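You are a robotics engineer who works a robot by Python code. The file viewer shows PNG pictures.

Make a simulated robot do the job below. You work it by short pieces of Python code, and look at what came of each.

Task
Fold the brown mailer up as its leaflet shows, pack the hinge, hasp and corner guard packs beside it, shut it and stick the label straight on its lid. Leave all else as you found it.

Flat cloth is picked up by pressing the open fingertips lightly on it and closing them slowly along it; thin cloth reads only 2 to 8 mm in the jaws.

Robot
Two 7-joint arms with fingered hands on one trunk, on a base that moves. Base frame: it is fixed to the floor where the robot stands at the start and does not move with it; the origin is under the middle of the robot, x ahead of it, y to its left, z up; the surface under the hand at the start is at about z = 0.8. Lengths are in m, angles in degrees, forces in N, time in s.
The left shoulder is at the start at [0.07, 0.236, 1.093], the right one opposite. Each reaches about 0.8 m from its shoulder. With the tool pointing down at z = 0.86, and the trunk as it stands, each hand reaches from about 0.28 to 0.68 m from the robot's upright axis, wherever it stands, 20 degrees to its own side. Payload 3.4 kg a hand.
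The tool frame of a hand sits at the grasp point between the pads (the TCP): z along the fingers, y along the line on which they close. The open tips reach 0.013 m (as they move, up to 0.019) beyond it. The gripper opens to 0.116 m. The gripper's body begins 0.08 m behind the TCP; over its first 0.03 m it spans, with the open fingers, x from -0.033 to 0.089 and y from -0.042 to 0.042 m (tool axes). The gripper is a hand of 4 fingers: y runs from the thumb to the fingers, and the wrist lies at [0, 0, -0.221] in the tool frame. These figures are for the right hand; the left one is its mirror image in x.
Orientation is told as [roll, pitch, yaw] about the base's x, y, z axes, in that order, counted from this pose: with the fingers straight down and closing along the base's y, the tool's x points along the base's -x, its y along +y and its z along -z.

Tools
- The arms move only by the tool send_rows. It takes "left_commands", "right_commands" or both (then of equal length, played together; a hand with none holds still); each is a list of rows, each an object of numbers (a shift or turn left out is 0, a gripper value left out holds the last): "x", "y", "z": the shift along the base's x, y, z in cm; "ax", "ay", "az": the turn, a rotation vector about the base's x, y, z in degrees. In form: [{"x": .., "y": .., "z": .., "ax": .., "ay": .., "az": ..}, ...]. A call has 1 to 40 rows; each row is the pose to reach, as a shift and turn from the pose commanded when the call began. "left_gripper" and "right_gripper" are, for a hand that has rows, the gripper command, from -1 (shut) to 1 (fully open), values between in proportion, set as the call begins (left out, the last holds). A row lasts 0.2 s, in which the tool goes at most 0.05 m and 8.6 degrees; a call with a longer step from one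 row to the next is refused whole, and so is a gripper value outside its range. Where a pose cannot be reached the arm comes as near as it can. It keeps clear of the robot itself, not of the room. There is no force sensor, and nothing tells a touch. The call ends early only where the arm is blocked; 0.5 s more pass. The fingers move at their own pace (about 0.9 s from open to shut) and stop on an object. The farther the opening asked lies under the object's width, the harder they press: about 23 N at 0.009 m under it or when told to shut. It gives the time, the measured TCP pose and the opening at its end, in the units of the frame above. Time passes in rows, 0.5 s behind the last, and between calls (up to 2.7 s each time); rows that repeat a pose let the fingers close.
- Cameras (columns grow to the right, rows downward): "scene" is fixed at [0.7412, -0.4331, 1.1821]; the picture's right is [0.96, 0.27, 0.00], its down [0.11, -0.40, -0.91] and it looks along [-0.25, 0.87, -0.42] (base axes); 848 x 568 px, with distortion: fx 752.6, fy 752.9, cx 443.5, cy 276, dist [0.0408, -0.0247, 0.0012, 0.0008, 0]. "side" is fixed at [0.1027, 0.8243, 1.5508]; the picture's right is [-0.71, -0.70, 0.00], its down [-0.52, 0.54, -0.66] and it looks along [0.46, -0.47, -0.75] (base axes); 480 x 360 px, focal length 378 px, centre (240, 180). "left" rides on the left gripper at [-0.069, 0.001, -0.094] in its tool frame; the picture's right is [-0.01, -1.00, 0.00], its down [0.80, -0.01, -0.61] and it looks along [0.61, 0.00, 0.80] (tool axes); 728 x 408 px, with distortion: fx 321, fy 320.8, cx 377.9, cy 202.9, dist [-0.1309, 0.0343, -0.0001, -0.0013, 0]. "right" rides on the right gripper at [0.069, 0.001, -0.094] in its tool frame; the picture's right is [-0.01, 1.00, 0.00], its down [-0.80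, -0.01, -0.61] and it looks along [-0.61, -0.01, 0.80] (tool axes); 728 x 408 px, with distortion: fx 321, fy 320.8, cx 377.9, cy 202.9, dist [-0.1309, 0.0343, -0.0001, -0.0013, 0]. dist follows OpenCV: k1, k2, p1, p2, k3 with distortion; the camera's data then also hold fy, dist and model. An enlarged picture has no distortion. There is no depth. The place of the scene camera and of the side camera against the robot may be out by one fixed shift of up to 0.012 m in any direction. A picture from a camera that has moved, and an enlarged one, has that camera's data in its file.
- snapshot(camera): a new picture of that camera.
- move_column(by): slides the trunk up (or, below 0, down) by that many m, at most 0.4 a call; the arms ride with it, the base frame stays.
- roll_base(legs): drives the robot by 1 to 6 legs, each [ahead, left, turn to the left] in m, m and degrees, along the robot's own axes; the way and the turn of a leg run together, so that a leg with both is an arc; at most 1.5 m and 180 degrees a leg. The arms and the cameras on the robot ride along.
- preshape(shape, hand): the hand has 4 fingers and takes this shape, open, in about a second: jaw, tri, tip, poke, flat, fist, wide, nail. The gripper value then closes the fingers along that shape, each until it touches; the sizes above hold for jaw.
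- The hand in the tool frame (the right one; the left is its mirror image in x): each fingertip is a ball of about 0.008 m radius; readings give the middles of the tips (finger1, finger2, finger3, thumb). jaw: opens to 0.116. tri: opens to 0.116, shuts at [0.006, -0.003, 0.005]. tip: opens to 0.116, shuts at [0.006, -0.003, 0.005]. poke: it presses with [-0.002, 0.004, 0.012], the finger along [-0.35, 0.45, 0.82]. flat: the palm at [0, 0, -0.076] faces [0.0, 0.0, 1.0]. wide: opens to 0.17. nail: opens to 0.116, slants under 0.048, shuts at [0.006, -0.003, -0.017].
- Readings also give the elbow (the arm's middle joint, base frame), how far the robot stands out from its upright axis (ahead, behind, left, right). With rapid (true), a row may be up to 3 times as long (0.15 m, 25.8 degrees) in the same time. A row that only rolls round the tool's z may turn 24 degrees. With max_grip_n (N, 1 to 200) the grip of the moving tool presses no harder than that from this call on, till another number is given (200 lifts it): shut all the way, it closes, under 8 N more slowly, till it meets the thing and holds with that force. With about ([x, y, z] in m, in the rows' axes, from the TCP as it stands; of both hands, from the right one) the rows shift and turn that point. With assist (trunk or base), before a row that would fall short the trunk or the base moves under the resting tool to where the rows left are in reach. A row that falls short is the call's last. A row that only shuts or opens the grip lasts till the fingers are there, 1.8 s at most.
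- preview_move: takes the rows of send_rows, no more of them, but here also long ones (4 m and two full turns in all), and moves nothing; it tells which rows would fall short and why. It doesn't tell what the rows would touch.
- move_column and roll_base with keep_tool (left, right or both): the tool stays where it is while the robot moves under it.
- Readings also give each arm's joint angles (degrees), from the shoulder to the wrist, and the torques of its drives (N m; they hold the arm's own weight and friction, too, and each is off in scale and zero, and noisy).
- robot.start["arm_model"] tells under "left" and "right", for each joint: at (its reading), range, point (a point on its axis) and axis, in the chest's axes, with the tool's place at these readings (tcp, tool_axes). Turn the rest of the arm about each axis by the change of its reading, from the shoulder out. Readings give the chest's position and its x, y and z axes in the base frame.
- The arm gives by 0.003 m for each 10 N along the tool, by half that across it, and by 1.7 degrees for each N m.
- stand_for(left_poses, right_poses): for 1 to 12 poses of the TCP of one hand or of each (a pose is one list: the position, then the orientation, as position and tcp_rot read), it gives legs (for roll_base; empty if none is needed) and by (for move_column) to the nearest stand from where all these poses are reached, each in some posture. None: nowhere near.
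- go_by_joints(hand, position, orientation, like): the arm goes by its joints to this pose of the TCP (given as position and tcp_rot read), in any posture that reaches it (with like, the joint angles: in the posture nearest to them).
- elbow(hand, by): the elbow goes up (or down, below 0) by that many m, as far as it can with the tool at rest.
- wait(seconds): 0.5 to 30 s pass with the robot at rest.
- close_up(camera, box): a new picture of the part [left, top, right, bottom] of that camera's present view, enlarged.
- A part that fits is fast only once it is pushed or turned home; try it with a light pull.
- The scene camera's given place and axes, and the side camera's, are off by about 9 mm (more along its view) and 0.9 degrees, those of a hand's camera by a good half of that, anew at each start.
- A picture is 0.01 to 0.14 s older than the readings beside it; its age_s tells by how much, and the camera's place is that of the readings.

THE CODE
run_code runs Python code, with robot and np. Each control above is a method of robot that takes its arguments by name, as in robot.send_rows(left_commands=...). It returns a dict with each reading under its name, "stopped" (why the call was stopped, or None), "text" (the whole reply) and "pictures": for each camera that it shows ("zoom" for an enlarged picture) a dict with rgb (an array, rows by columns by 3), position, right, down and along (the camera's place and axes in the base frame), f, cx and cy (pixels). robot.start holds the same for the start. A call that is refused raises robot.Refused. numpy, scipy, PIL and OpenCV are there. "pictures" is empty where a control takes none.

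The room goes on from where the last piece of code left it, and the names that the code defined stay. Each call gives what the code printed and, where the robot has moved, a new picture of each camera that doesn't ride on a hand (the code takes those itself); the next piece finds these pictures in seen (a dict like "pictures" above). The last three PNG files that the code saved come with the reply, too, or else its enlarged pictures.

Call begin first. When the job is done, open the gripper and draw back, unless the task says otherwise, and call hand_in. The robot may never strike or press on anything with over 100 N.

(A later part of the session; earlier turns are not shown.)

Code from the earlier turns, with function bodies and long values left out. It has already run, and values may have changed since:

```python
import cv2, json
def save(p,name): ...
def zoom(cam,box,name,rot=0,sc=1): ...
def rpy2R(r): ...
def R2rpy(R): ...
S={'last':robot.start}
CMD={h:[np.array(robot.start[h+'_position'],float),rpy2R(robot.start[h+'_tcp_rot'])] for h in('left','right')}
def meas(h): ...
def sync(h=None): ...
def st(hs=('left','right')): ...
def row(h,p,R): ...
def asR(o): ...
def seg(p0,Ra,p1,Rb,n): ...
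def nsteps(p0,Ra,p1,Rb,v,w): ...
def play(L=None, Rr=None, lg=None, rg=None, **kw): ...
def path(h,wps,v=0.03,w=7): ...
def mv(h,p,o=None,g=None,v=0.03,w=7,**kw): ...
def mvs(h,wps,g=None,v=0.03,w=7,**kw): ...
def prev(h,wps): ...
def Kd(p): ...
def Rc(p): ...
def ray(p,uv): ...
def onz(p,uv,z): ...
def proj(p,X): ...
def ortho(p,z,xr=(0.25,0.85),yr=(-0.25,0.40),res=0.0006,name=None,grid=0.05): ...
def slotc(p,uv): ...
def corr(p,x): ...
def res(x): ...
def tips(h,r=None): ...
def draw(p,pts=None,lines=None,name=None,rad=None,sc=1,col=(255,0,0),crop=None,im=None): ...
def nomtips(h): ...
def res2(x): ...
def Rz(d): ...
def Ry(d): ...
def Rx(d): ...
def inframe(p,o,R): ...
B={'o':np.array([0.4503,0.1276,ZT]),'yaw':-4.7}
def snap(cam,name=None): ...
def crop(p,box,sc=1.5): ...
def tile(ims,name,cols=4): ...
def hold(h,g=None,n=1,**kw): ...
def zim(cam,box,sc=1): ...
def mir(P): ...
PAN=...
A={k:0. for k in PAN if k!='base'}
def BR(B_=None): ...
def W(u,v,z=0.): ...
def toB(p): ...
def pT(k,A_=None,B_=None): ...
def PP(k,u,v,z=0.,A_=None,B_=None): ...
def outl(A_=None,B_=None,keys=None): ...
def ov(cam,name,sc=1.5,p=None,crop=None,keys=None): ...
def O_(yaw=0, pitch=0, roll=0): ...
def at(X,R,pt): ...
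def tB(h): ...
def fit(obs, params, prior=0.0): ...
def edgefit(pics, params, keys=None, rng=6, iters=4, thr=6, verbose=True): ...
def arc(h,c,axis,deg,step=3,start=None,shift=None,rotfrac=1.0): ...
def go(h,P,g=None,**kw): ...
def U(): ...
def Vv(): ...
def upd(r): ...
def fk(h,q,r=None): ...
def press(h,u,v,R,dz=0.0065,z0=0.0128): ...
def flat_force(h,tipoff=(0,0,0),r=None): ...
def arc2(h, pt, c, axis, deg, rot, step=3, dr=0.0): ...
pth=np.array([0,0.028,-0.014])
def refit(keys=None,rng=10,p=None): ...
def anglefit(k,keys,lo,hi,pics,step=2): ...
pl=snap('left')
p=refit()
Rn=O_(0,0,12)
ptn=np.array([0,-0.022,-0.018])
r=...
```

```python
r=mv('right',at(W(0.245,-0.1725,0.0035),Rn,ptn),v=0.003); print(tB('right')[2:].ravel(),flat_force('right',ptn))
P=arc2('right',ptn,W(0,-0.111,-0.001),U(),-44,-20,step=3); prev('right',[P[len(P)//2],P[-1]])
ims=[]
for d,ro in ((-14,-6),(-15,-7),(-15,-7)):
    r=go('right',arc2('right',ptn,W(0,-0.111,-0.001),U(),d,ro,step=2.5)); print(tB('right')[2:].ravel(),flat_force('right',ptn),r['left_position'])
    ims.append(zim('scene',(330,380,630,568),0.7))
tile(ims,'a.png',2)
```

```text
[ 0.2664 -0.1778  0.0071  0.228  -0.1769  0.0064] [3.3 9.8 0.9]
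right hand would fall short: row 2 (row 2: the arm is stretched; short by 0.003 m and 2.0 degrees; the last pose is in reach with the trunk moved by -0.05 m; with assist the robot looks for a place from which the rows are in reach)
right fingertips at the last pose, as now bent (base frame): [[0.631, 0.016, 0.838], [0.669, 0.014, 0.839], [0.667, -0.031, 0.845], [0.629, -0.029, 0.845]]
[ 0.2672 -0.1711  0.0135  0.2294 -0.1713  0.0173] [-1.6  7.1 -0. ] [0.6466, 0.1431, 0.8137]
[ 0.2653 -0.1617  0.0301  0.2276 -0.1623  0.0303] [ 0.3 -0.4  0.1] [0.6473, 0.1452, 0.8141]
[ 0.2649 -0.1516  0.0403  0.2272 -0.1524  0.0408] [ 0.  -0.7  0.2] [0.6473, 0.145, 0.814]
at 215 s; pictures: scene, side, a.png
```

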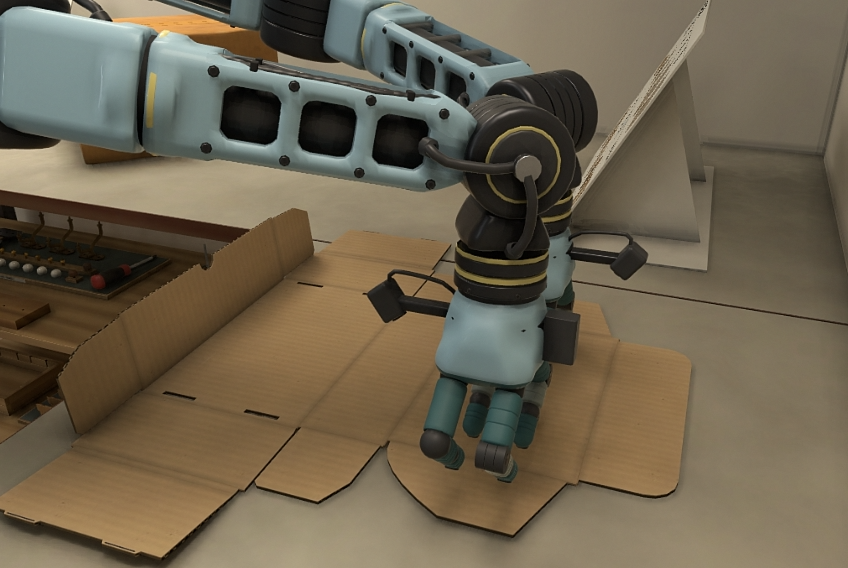

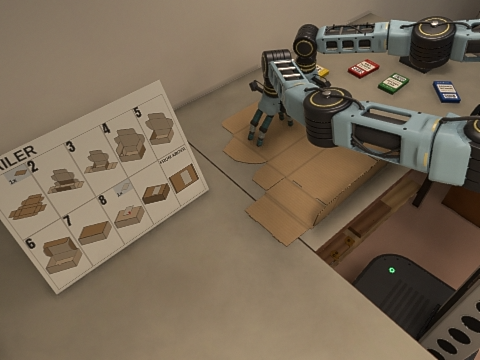

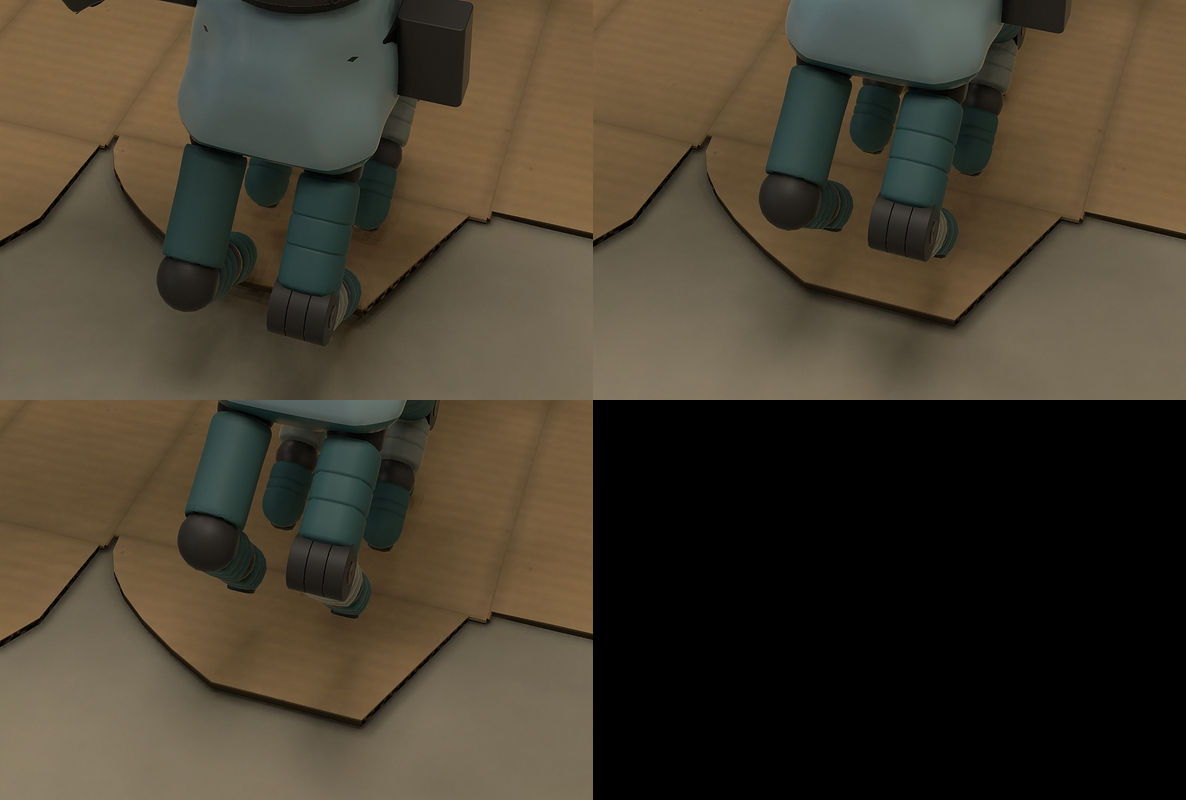

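```python
mvs('right',[(at(W(0.245,-0.20,0.05),Rn,ptn),Rn)])
mv('left',CMD['left'][0]+[0,0,-0.004],v=0.004); st(['left']); print(S['last']['left_joint torques'])
p=refit(keys=['eKL','eKR','iL','iR','T','F','eFR','eFL'])
mv('right',at(W(0.243,-0.19,0.003),Rn,ptn),v=0.008)
def preload(h,pt,dirB,target,fdir,step=0.0015,maxn=8):
    d=Rz(B['yaw'])@np.array(dirB)
    for i in range(maxn):
        f=flat_force(h,pt)@np.array(fdir)
        if f>=target: break
        mv(h,CMD[h][0]+d*step*(2 if f<target*0.45 else 1),v=0.003)
    return flat_force(h,pt)
mv('right',at(W(0.243,-0.18,0.003),Rn,ptn),v=0.004)
print(preload('right',ptn,(0,1,0),10,(0,1,0)),tB('right')[2:].ravel())
ims=[]; ang=0
for i in range(8):
    r=go('right',arc2('right',ptn,W(0,-0.111,-0.001),U(),-5.5,-2.2,step=2)); ang+=5.5
    f0=flat_force('right',ptn)
    if f0[1]<3: print('lost',f0); break
    f=preload('right',ptn,(0,np.cos(np.radians(ang)),-np.sin(np.radians(ang))),9.5*np.cos(np.radians(ang))+1.5*np.sin(np.radians(ang)),(0,1,0),step=0.001,maxn=3)
    print(ang,tB('right')[2:].ravel(),f0,f,S['last']['left_position'])
    if i%2: ims.append(zim('scene',(330,380,630,568),0.7))
tile(ims,'a.png',2)
```

```text
left [0.6471, 0.1439, 0.8128] [-0.1, -0.6, -3.3] gap 0.116 err [-0.1  1.4 11. ] q [75.2, 9.2, -87.0, 43.8, -100.8, 79.6, -58.2] elb [0.3882, 0.2919, 1.0917]
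[0.49, -2.11, -1.43, 0.31, 0.37, -0.79, -0.01]
edgefit {'x': 0.4121, 'y': 0.1401, 'yaw': -3.3057} 75 med 0.25
[ 5.2 11.   1.3] [ 0.2608 -0.179   0.0061  0.2227 -0.178   0.0059]
5.5 [ 0.262  -0.1768  0.007   0.2244 -0.1771  0.0069] [ 4.3 11.7  0.9] [ 4.3 11.7  0.9] [0.6468, 0.1433, 0.8127]
11.0 [ 0.2605 -0.1765  0.0095  0.2227 -0.1769  0.0083] [ 3.4 13.3  0.6] [ 3.4 13.3  0.6] [0.647, 0.1433, 0.8127]
16.5 [ 0.2613 -0.1768  0.015   0.2237 -0.1762  0.0138] [ 2.8 15.4  0.1] [ 2.8 15.4  0.1] [0.6471, 0.143, 0.8129]
22.0 [ 0.2608 -0.1749  0.0216  0.223  -0.1752  0.0221] [ 3.7 18.  -0.6] [ 3.7 18.  -0.6] [0.6471, 0.1433, 0.8128]
27.5 [ 0.2615 -0.1721  0.0256  0.2237 -0.1724  0.0259] [ 5.9 20.1 -1.3] [ 5.9 20.1 -1.3] [0.6471, 0.1433, 0.8128]
33.0 [ 0.2627 -0.1681  0.0336  0.2246 -0.169   0.0332] [ 4.5 21.9 -2.4] [ 4.5 21.9 -2.4] [0.6472, 0.1435, 0.813]
38.5 [ 0.2621 -0.1663  0.0385  0.2235 -0.1666  0.0387] [ 5.8 23.6 -3.5] [ 5.8 23.6 -3.5] [0.6471, 0.1437, 0.8128]
44.0 [ 0.2623 -0.1624  0.0438  0.2245 -0.1632  0.0441] [ 5.4 25.3 -5. ] [ 5.4 25.3 -5. ] [0.647, 0.1439, 0.8128]
at 234 s; pictures: scene, side, a.png
```

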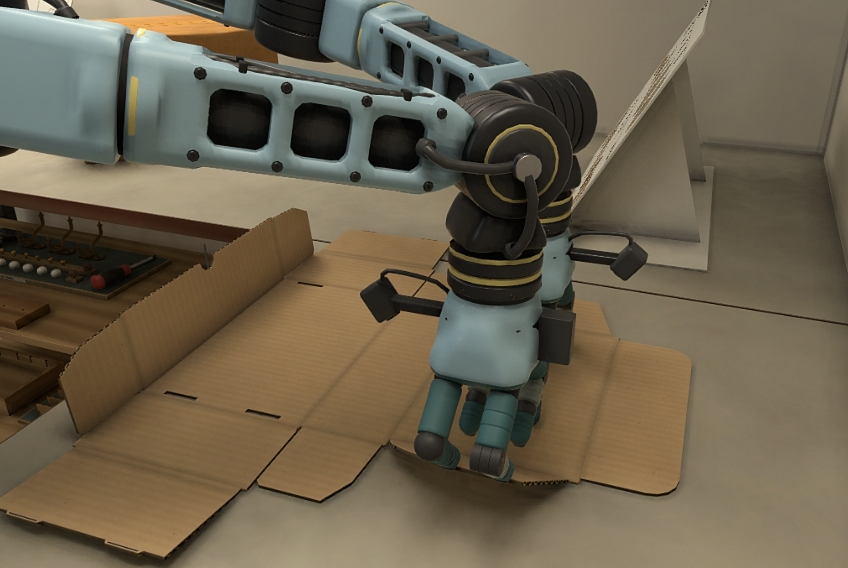

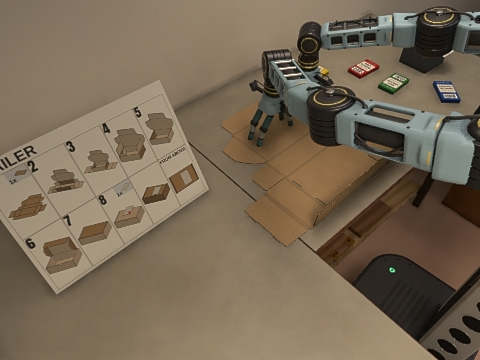

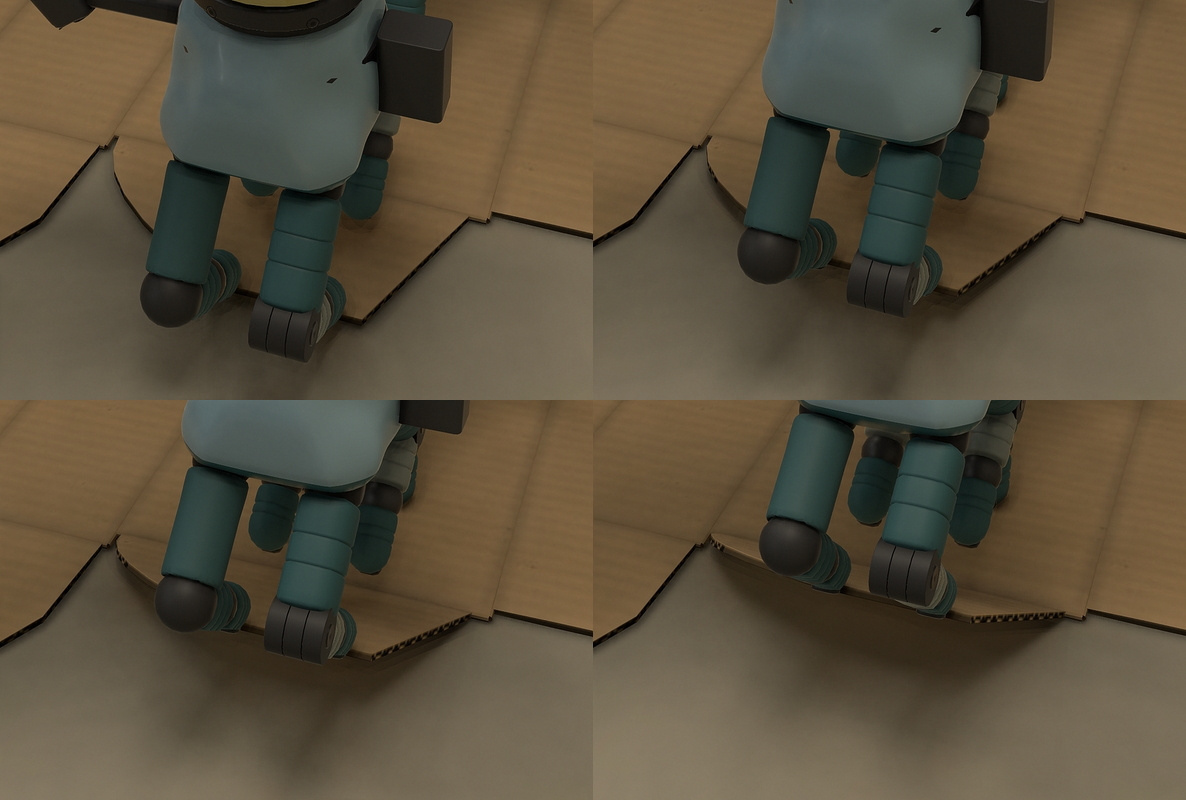

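```python
r=go('right',arc2('right',ptn,W(0,-0.111,-0.001),U(),-8,0,step=2,dr=0.005)); print(tB('right')[2:].ravel(),flat_force('right',ptn))
p=snap('scene'); print(anglefit('dR',['dR'],25,55,[p],1))
mv('right',CMD['right'][0]+Rz(B['yaw'])@np.array([0,-0.016,0.016]),v=0.005)
mv('right',W(0.2,-0.28,0.14),O_(0,0,20),g=-0.2)
mv('left',W(0.235,0.02,0.10),v=0.01)
p=refit(keys=['eKL','eKR','iL','iR','T','F','eFR','eFL']); print(anglefit('dR',['dR'],0,40,[p],1)); ov('scene','a.png',p=p)
```

```text
[ 0.2622 -0.1543  0.0552  0.2239 -0.1536  0.0555] [ 3.4 19.  -3.7]
46.0
edgefit {'x': 0.4122, 'y': 0.1409, 'yaw': -3.0544} 108 med 0.3
20.0
at 243 s; pictures: scene, side, a.png
```

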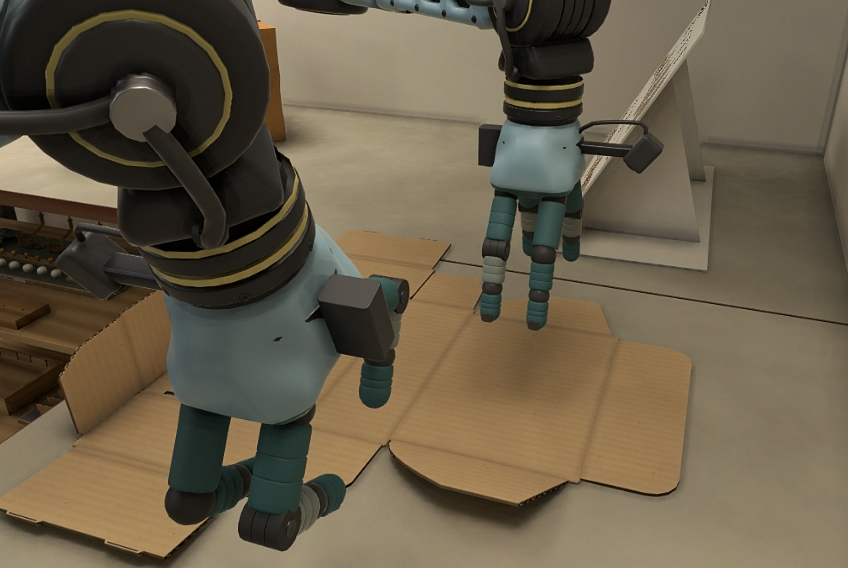

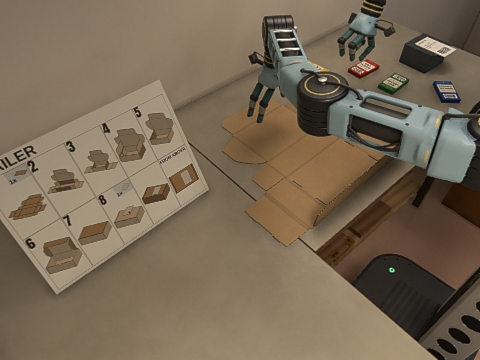

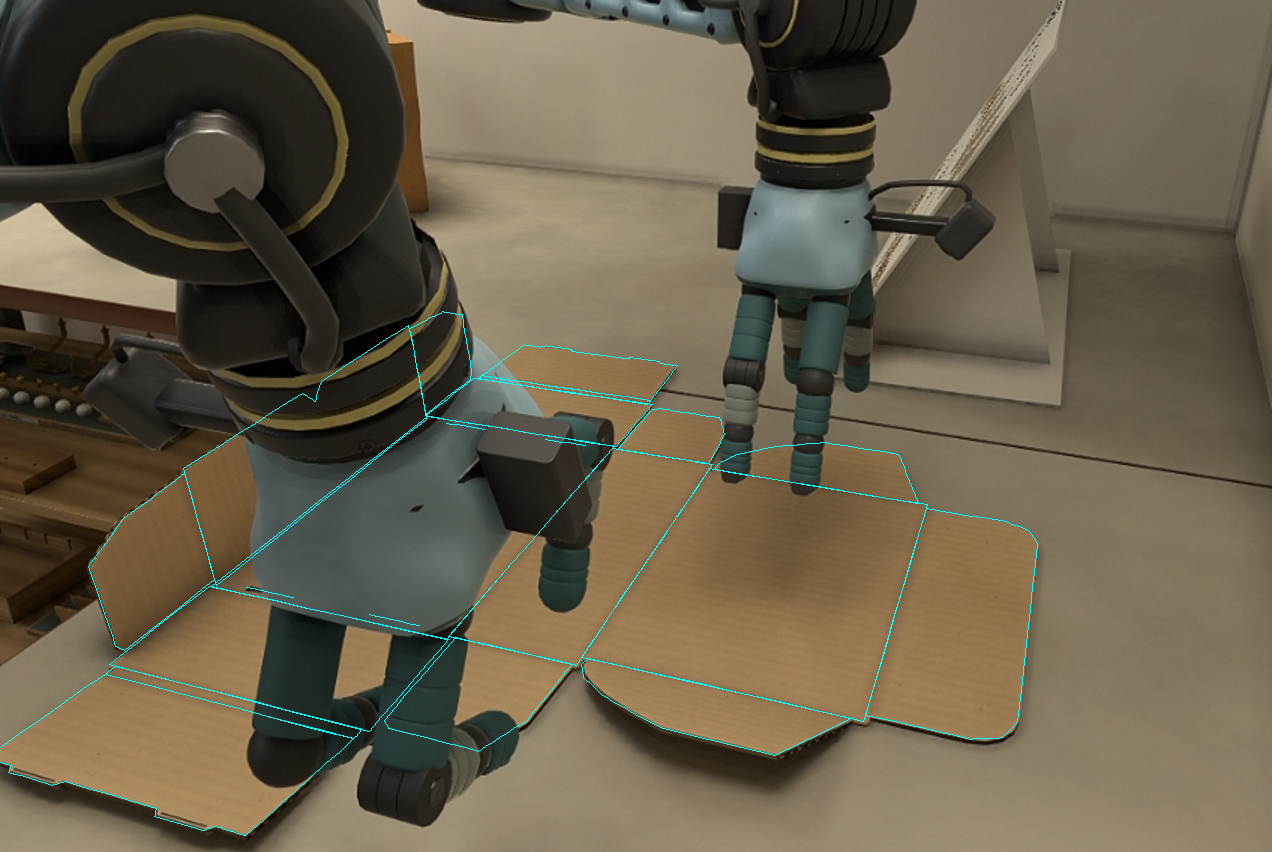

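```python
mv('left',W(0.0,0.02,0.12),O_(90),g=0.55)
press('left',-0.006,0.02,O_(90),dz=0.009); st(['left']); print(tB('left'))
Rh=O_(0,0,28); pth=np.array([0,-0.028,-0.014])
mvs('right',[(at(W(0.24,-0.21,0.06),Rh,pth),Rh),(at(W(0.24,-0.20,0.009),Rh,pth),Rh)]); print(tB('right'))
mv('right',at(W(0.24,-0.148,0.008),Rh,pth),v=0.008); print(tB('right'),flat_force('right',pth))
P=arc2('right',pth,W(0.077,0,-0.001),Vv(),-92,-92,step=4); prev('right',P[3::4]+[P[-1]])
zim('right',(200,40,580,320),1.5).save('a.png')
```

```text
left [0.4059, 0.1623, 0.8143] [-0.1, -0.1, 87.1] gap 0.0891 err [-1.4  1.1  8.5] q [65.1, 45.0, -88.9, 121.7, -113.7, 85.3, 74.6] elb [0.3151, 0.448, 1.0727]
[[-0.0607  0.0404  0.0078]
 [-0.0598  0.0022  0.0069]
 [ 0.0455  0.0027  0.0084]
 [ 0.0448  0.0403  0.007 ]]
[[ 0.2224 -0.1514  0.0316]
 [ 0.2608 -0.1511  0.0322]
 [ 0.2608 -0.2009  0.0046]
 [ 0.2238 -0.1999  0.0049]]
[[ 0.2204 -0.0998  0.0334]
 [ 0.2588 -0.0995  0.0341]
 [ 0.2589 -0.1494  0.0067]
 [ 0.2205 -0.1486  0.0064]] [ 0.4 -0.6 -0.2]
every row is in reach
right fingertips at the last pose, as now bent (base frame): [[0.443, 0.039, 0.942], [0.441, 0.039, 0.98], [0.466, -0.011, 0.981], [0.467, -0.011, 0.943]]
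at 253 s; pictures: scene, side, a.png
```

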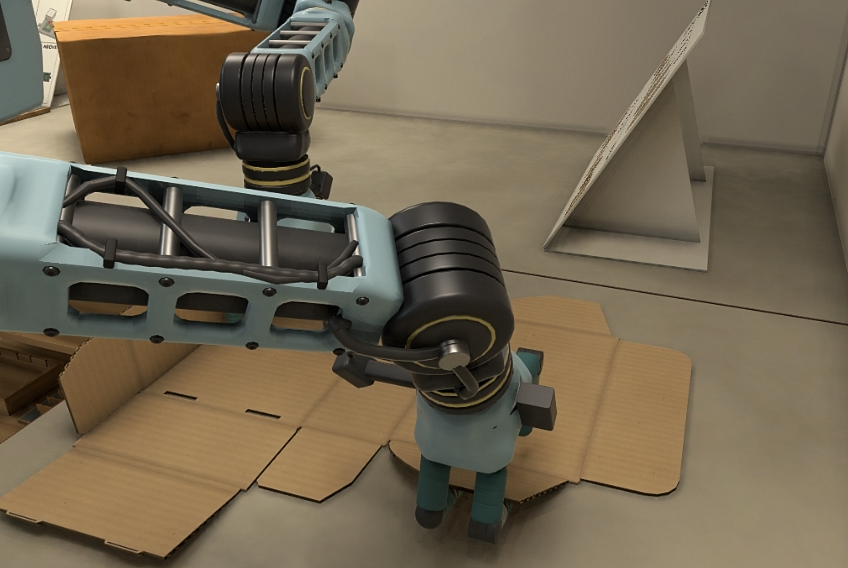

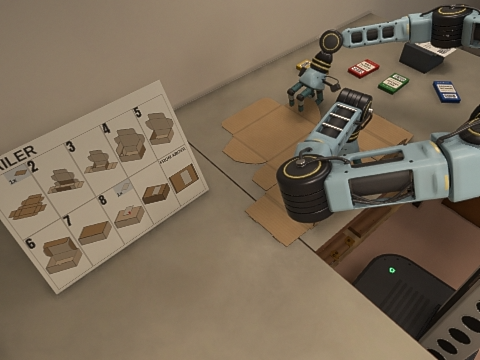

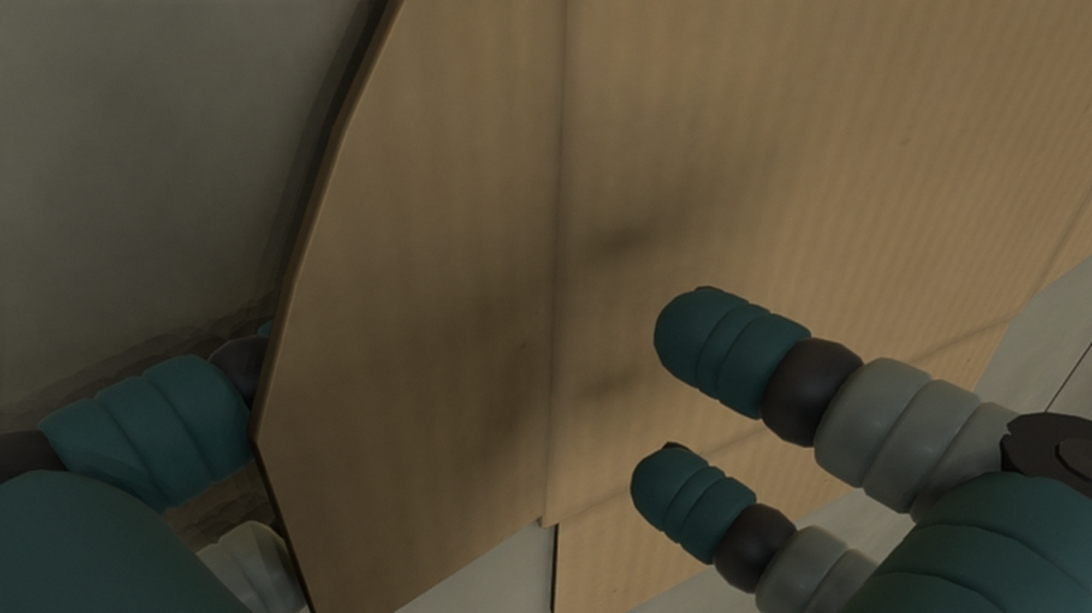

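```python
ims=[]
for k,(d,ro) in enumerate(((-25,-25),(-25,-27),(-22,-22))):
    P=arc2('right',pth,W(0.077,0,-0.001),Vv(),d,ro,step=3)
    if k==0: P=[(p_+Vv()*0.006*(i+1)/len(P),R_) for i,(p_,R_) in enumerate(P)]
    r=go('right',P); print(tB('right')[2:].ravel(),flat_force('right',pth),r['left_position'],r['right_elbow'])
    ims.append(crop(snap('scene'),(0,0,848,568),0.85))
ims.append(crop(snap('right'),(0,0,728,408),1))
tile(ims,'a.png',2)
```

```text
[ 0.2381 -0.1434  0.0809  0.2034 -0.1425  0.0646] [-0.4  1.8  0.6] [0.4058, 0.162, 0.8143] [0.3643, -0.3176, 1.1451]
[ 0.1865 -0.145   0.1408  0.1628 -0.1441  0.1106] [-0.5  1.9  0.6] [0.4064, 0.161, 0.8141] [0.332, -0.3625, 1.1183]
[ 0.1266 -0.1434  0.172   0.1161 -0.1426  0.1351] [-0.6  1.3 -0.2] [0.406, 0.161, 0.8144] [0.3172, -0.3717, 1.0775]
at 260 s; pictures: scene, side, a.png
```

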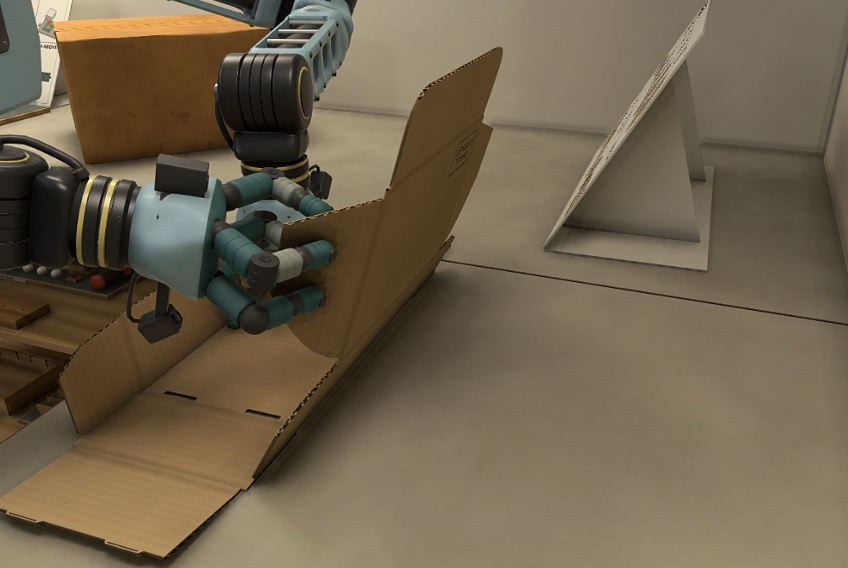

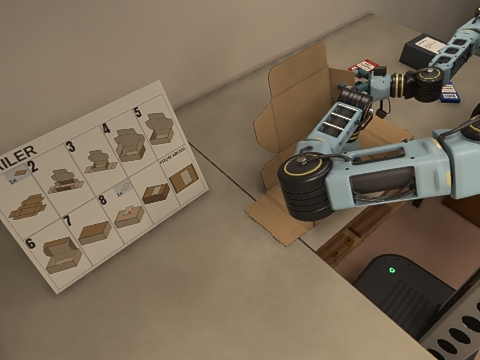

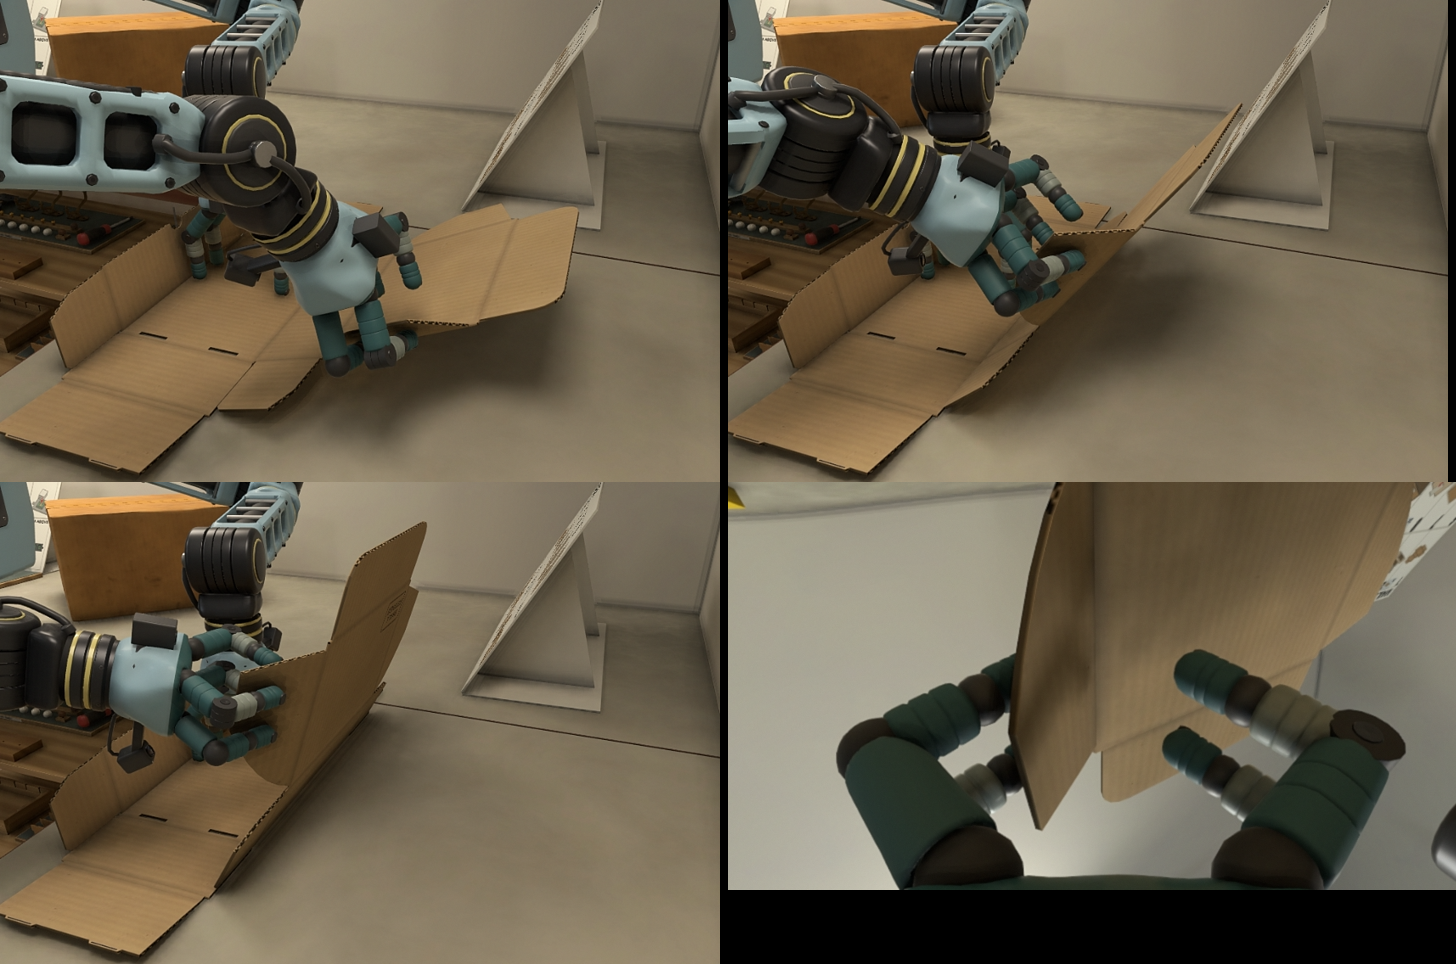

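```python
p=snap('scene'); A.update(K=60,lid=15,dR=45)
fit([(p,'T',(0.302,0.111),(493,127)),(p,'lid',(0.302,-0.111),(384,197)),(p,'K',(0.1525,-0.118),(337,361)),(p,'dR',(0.273,-0.177),(284,224))],['K','lid','dR'])
r=go('right',arc2('right',pth,W(0.077,0,-0.001),Vv(),-17,-17,step=3)); print(tB('right')[2:].ravel(),flat_force('right',pth))
p=snap('scene','a.png')
r=go('right',arc2('right',pth,W(0.077,0,-0.001),Vv(),47,49,step=4))
p=snap('scene','b.png')
```

```text
fit {'K': 57.9772, 'lid': 13.8199, 'dR': 47.8531} res [-6.7 -9.3  6.9 -3.8  0.4  4.9  3.1 -1.1]
[ 0.0709 -0.1435  0.1779  0.0716 -0.1428  0.1395] [-0.3  0.6  0. ]
at 265 s; pictures: scene, side, a.png, b.png
```

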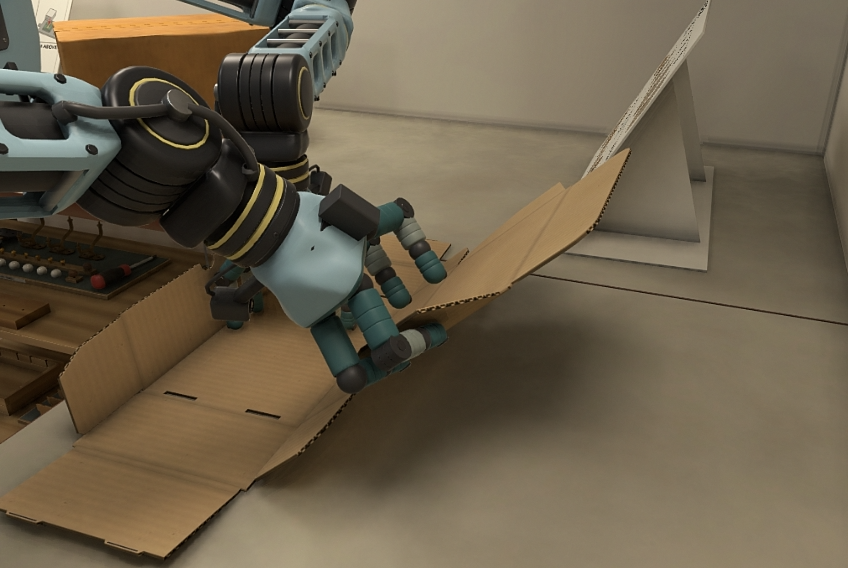

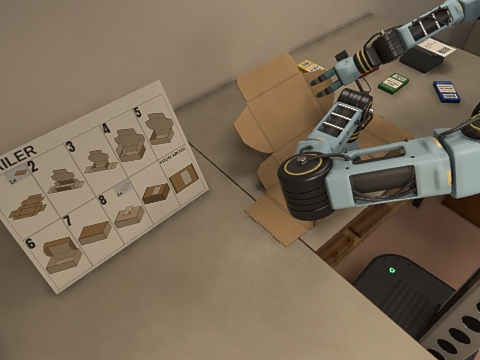

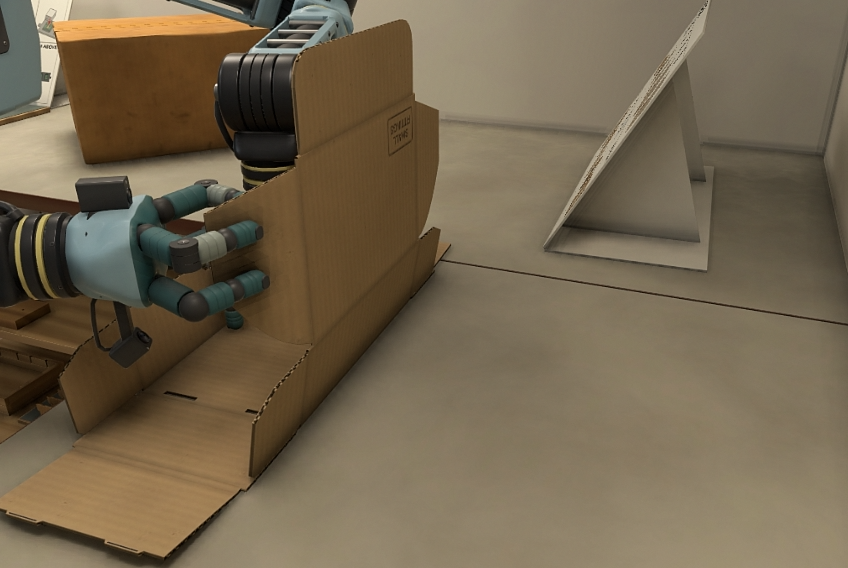

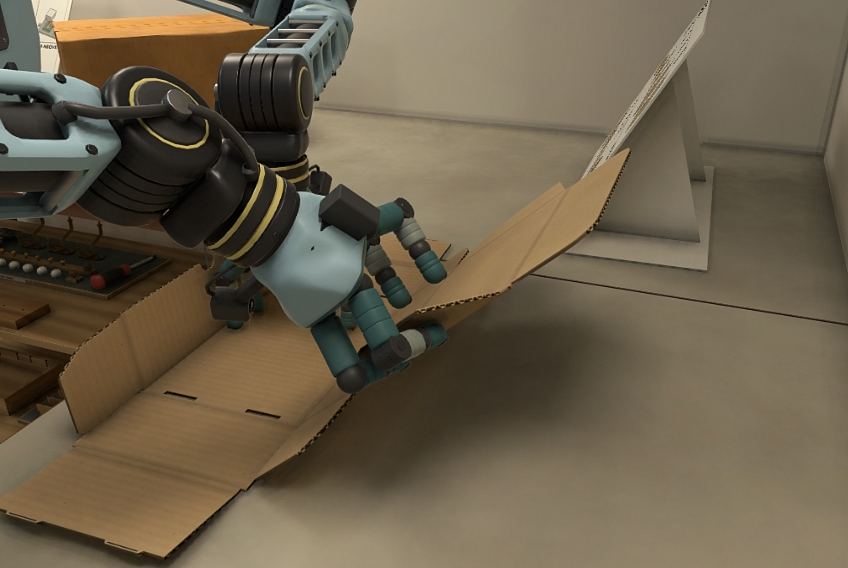

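```python
r=go('right',arc2('right',pth,W(0.077,0,-0.001),Vv(),5,5,step=4))
mv('right',CMD['right'][0]-Vv()*0.07,v=0.012)
mv('right',[0.45,-0.2,1.0],O_(0,0,20))
upd(robot.preshape(shape='jaw',hand='right'))
A.update(K=42,lid=0,dR=25)
p=snap('scene'); print(anglefit('K',['K','lid','T','eKR'],25,55,[p],1)); edgefit([p],['K','lid','dR'],keys=['lid','T','eKR','dR','dL'],rng=6)
ov('scene','a.png',p=p)
```

```text
36.0
edgefit {'K': 36.4788, 'lid': 0.3013, 'dR': 24.0088} 67 med 0.54
at 271 s; pictures: scene, side, a.png
```

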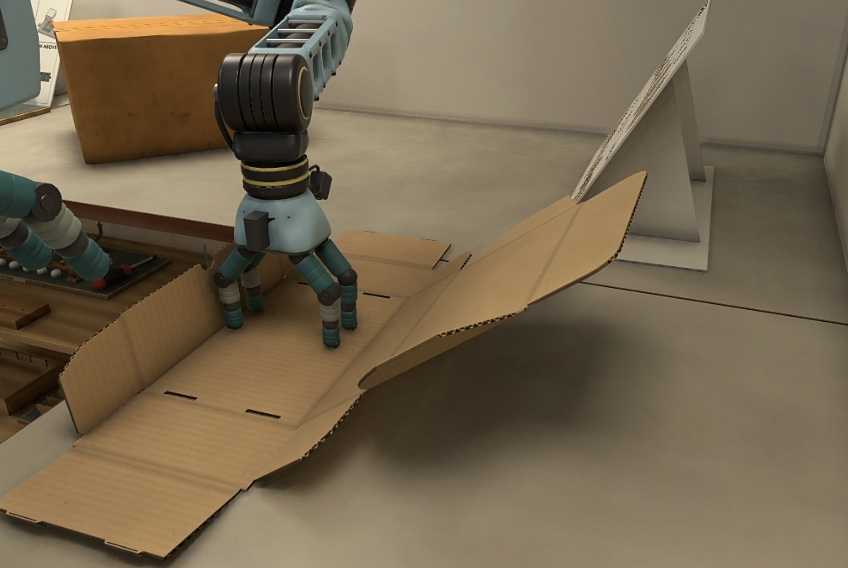

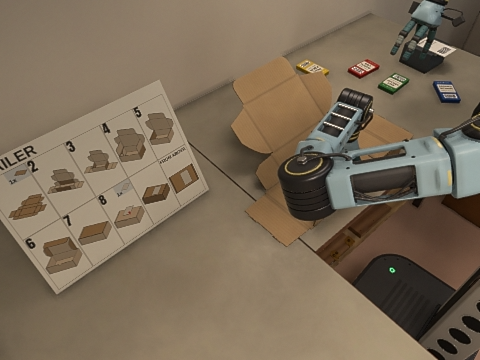

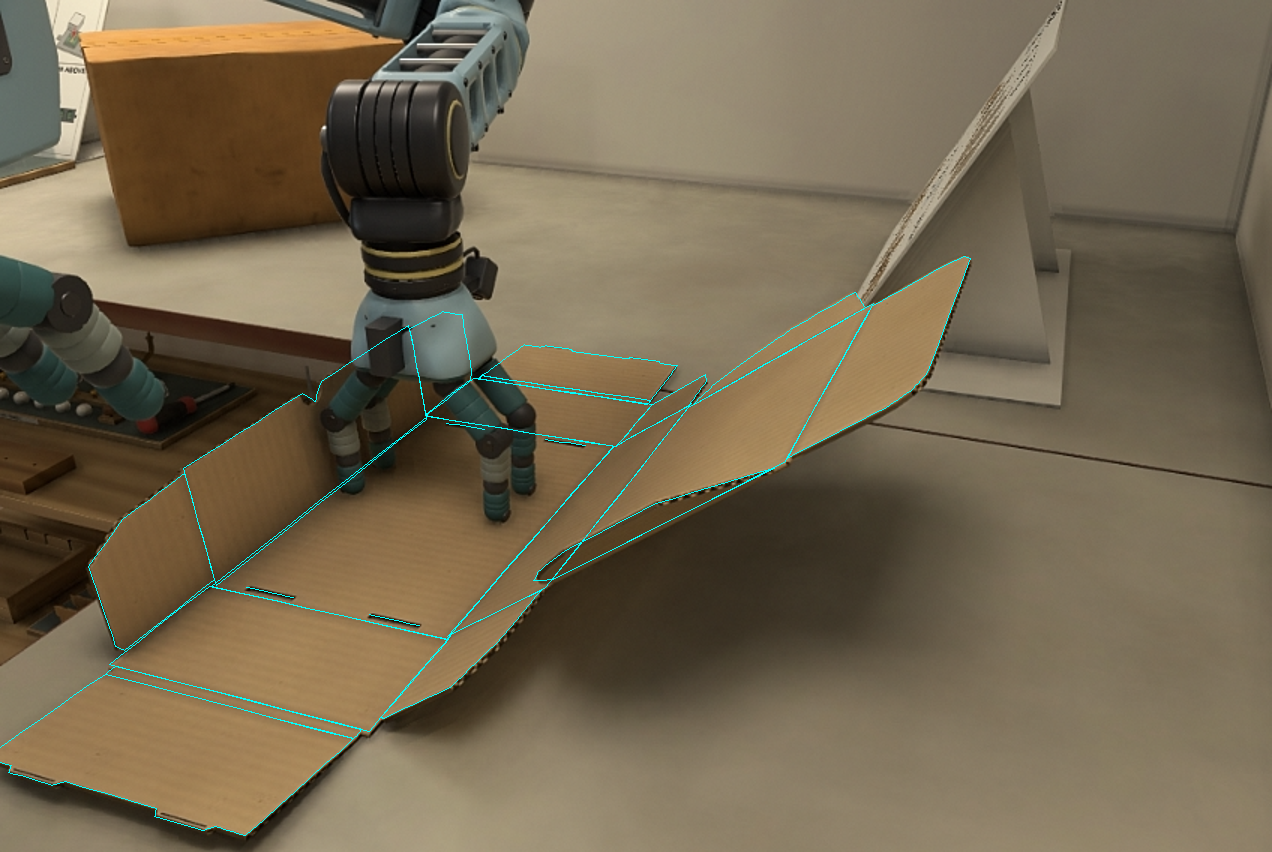

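```python
mv('left',W(-0.006,0.02,0.13),v=0.015)
r=upd(robot.roll_base(legs=[[-0.06,0.0,0]])); sync(); print(r['stopped'],r['robot x, y, heading'])
p=refit(keys=['iL','iR','oR','F','eFR','eFL'])
def sideR(th,tau):
    t,u_=np.radians(th),np.radians(tau); s_=np.array([np.cos(t),0,np.sin(t)]); n=np.array([-np.sin(t),0,np.cos(t)])
    z=np.array([0,1.,0])*np.cos(u_)-n*np.sin(u_); return Rz(B['yaw'])@np.c_[s_,np.cross(z,s_),z]
def sideP(th,tau,s=0.115,v=-0.103,back=0.,off=0.):
    t=np.radians(th); R=sideR(th,tau); X=W(0.077+s*np.cos(t)-off*np.sin(t),v,-0.0015+s*np.sin(t)+off*np.cos(t))
    return (X-R[:,2]*(0.004+back),R)
Rs=O_(180,-22,0); pts_=np.array([0.019,0,0.005])*np.array([1,1,1])
print(Rs)
prev('right',[([0.45,-0.2,1.0],O_(-80,0,30)),sideP(50,40,back=0.13),sideP(36.5,22,back=0.09),sideP(36.5,22),sideP(60,15),sideP(90,5),sideP(130,-8)])
prev('left',[([0.36,0.17,0.95],O_(170)),(at(W(-0.10,-0.04,0.13),Rs,pts_),Rs),(at(W(-0.09,-0.04,0.02),Rs,pts_),Rs)])
```

```text
None [-0.0122, 0.0412, 0.1]
edgefit {'x': 0.4116, 'y': 0.1413, 'yaw': -2.8571} 72 med 0.29
[[ 0.926  -0.0498  0.3741]
 [-0.0462 -0.9988 -0.0187]
 [ 0.3746 -0.     -0.9272]]
every row is in reach
right fingertips at the last pose, as now bent (base frame): [[0.446, 0.047, 0.945], [0.47, 0.046, 0.916], [0.369, 0.033, 0.832], [0.345, 0.034, 0.862]]
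left hand would fall short: row 2, 3 (row 2: joint 4, 6, 7 at its end (1 is at the shoulder); short by 0.029 m and 7.0 degrees; another posture of the arm reaches the last pose; with assist the robot looks for a place from which the rows are in reach)
left fingertips at the last pose, as now bent (base frame): [[0.281, 0.054, 0.809], [0.316, 0.052, 0.822], [0.322, 0.158, 0.822], [0.287, 0.16, 0.81]]
at 275 s; pictures: scene, side
```

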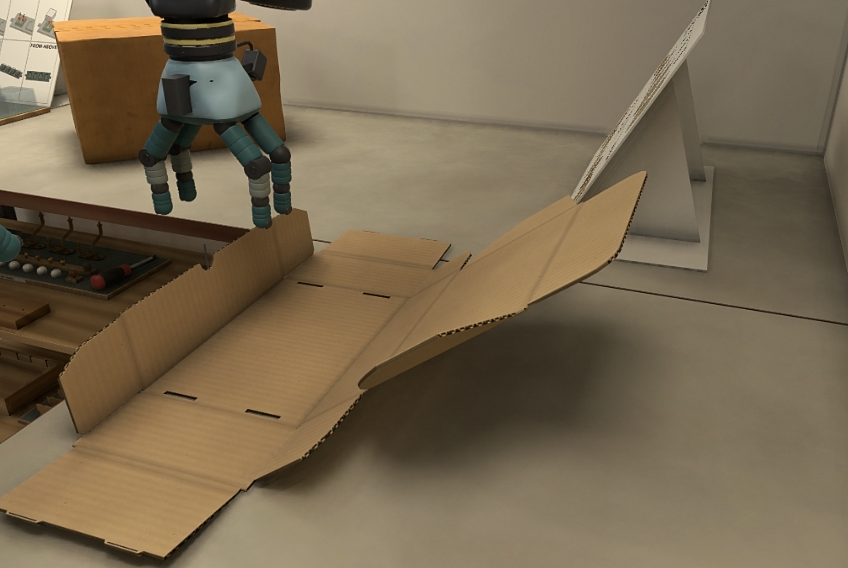

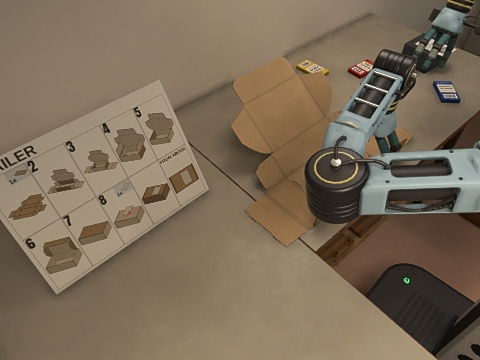

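```python
Rs=O_(90,-10,0); pts_=np.array([0,-0.066,0.005]); print(Rs@pts_)
prev('left',[(at(W(-0.105,-0.09,0.11),Rs,pts_),Rs),(at(W(-0.10,-0.09,0.008),Rs,pts_),Rs),(at(W(-0.088,-0.09,0.008),Rs,pts_),Rs)]); st()
```

```text
[ 0.0658 -0.0033  0.0065]
every row is in reach
left fingertips at the last pose, as now bent (base frame): [[0.202, 0.08, 0.791], [0.2, 0.042, 0.79], [0.305, 0.037, 0.808], [0.306, 0.074, 0.809]]
left [0.3469, 0.1616, 0.9303] [0.0, -0.1, 87.3] gap 0.0887 err [0. 0. 0.] q [74.8, 45.6, -77.8, 127.7, -97.9, 97.4, 77.6] elb [0.2607, 0.4554, 1.1206]
right [0.3914, -0.2022, 0.9974] [21.2, 0.1, -2.6] gap 0.116 err [0. 0. 0.] q [105.5, 79.6, -99.6, 120.6, 110.6, -78.8, -47.3] elb [0.1371, -0.4565, 1.1854]
at 275 s; pictures: scene, side
```

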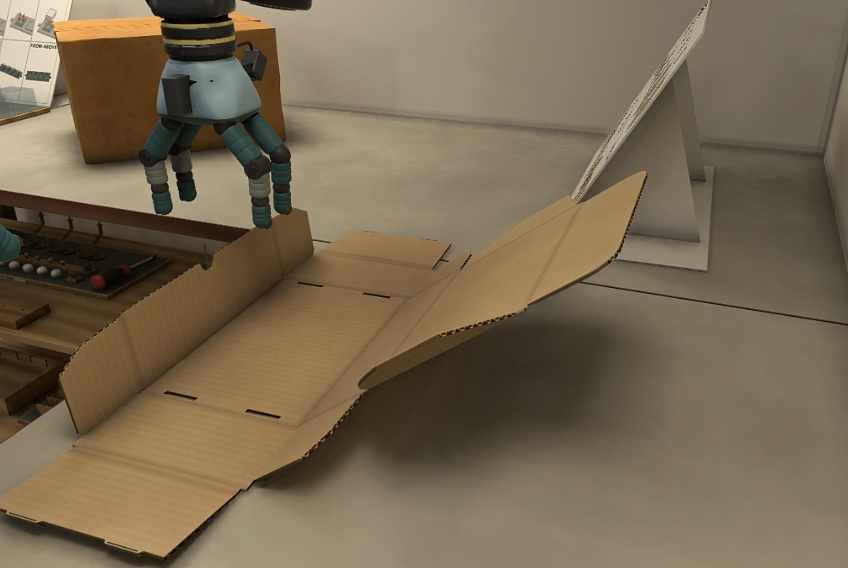

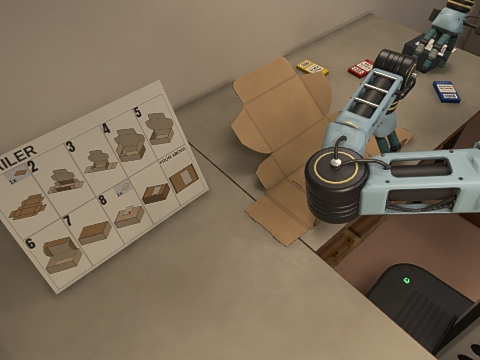

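```python
mvs('left',[(at(W(-0.107,-0.09,0.11),Rs,pts_),Rs)],g=1)
mvs('left',[(at(W(-0.102,-0.09,0.008),Rs,pts_),Rs)],v=0.02); print(tB('left'))
mvs('left',[(at(W(-0.088,-0.09,0.007),Rs,pts_),Rs)],v=0.004); print(tB('left'))
mvs('right',[([0.45,-0.2,1.0],O_(-80,0,30)),sideP(50,40,back=0.13),sideP(36.5,22,back=0.09)],g=-0.15); st(['right'])
ov('right','a.png'); ov('scene','b.png')
```

```text
[[-0.233  -0.0723 -0.0134]
 [-0.2328 -0.1097 -0.0142]
 [-0.1035 -0.11    0.008 ]
 [-0.1026 -0.0723  0.0086]]
[[-0.2202 -0.0716 -0.0145]
 [-0.2201 -0.109  -0.0153]
 [-0.0908 -0.1093  0.0069]
 [-0.0898 -0.0716  0.0075]]
right [0.5475, -0.0556, 0.8995] [-67.7, 36.5, 177.5] gap 0.0491 err [-2.9  0.5  2.3] q [52.3, 49.8, -71.6, 81.9, 147.2, -41.0, 49.6] elb [0.2219, -0.3852, 1.0518]
at 287 s; pictures: scene, side, a.png, b.png
```

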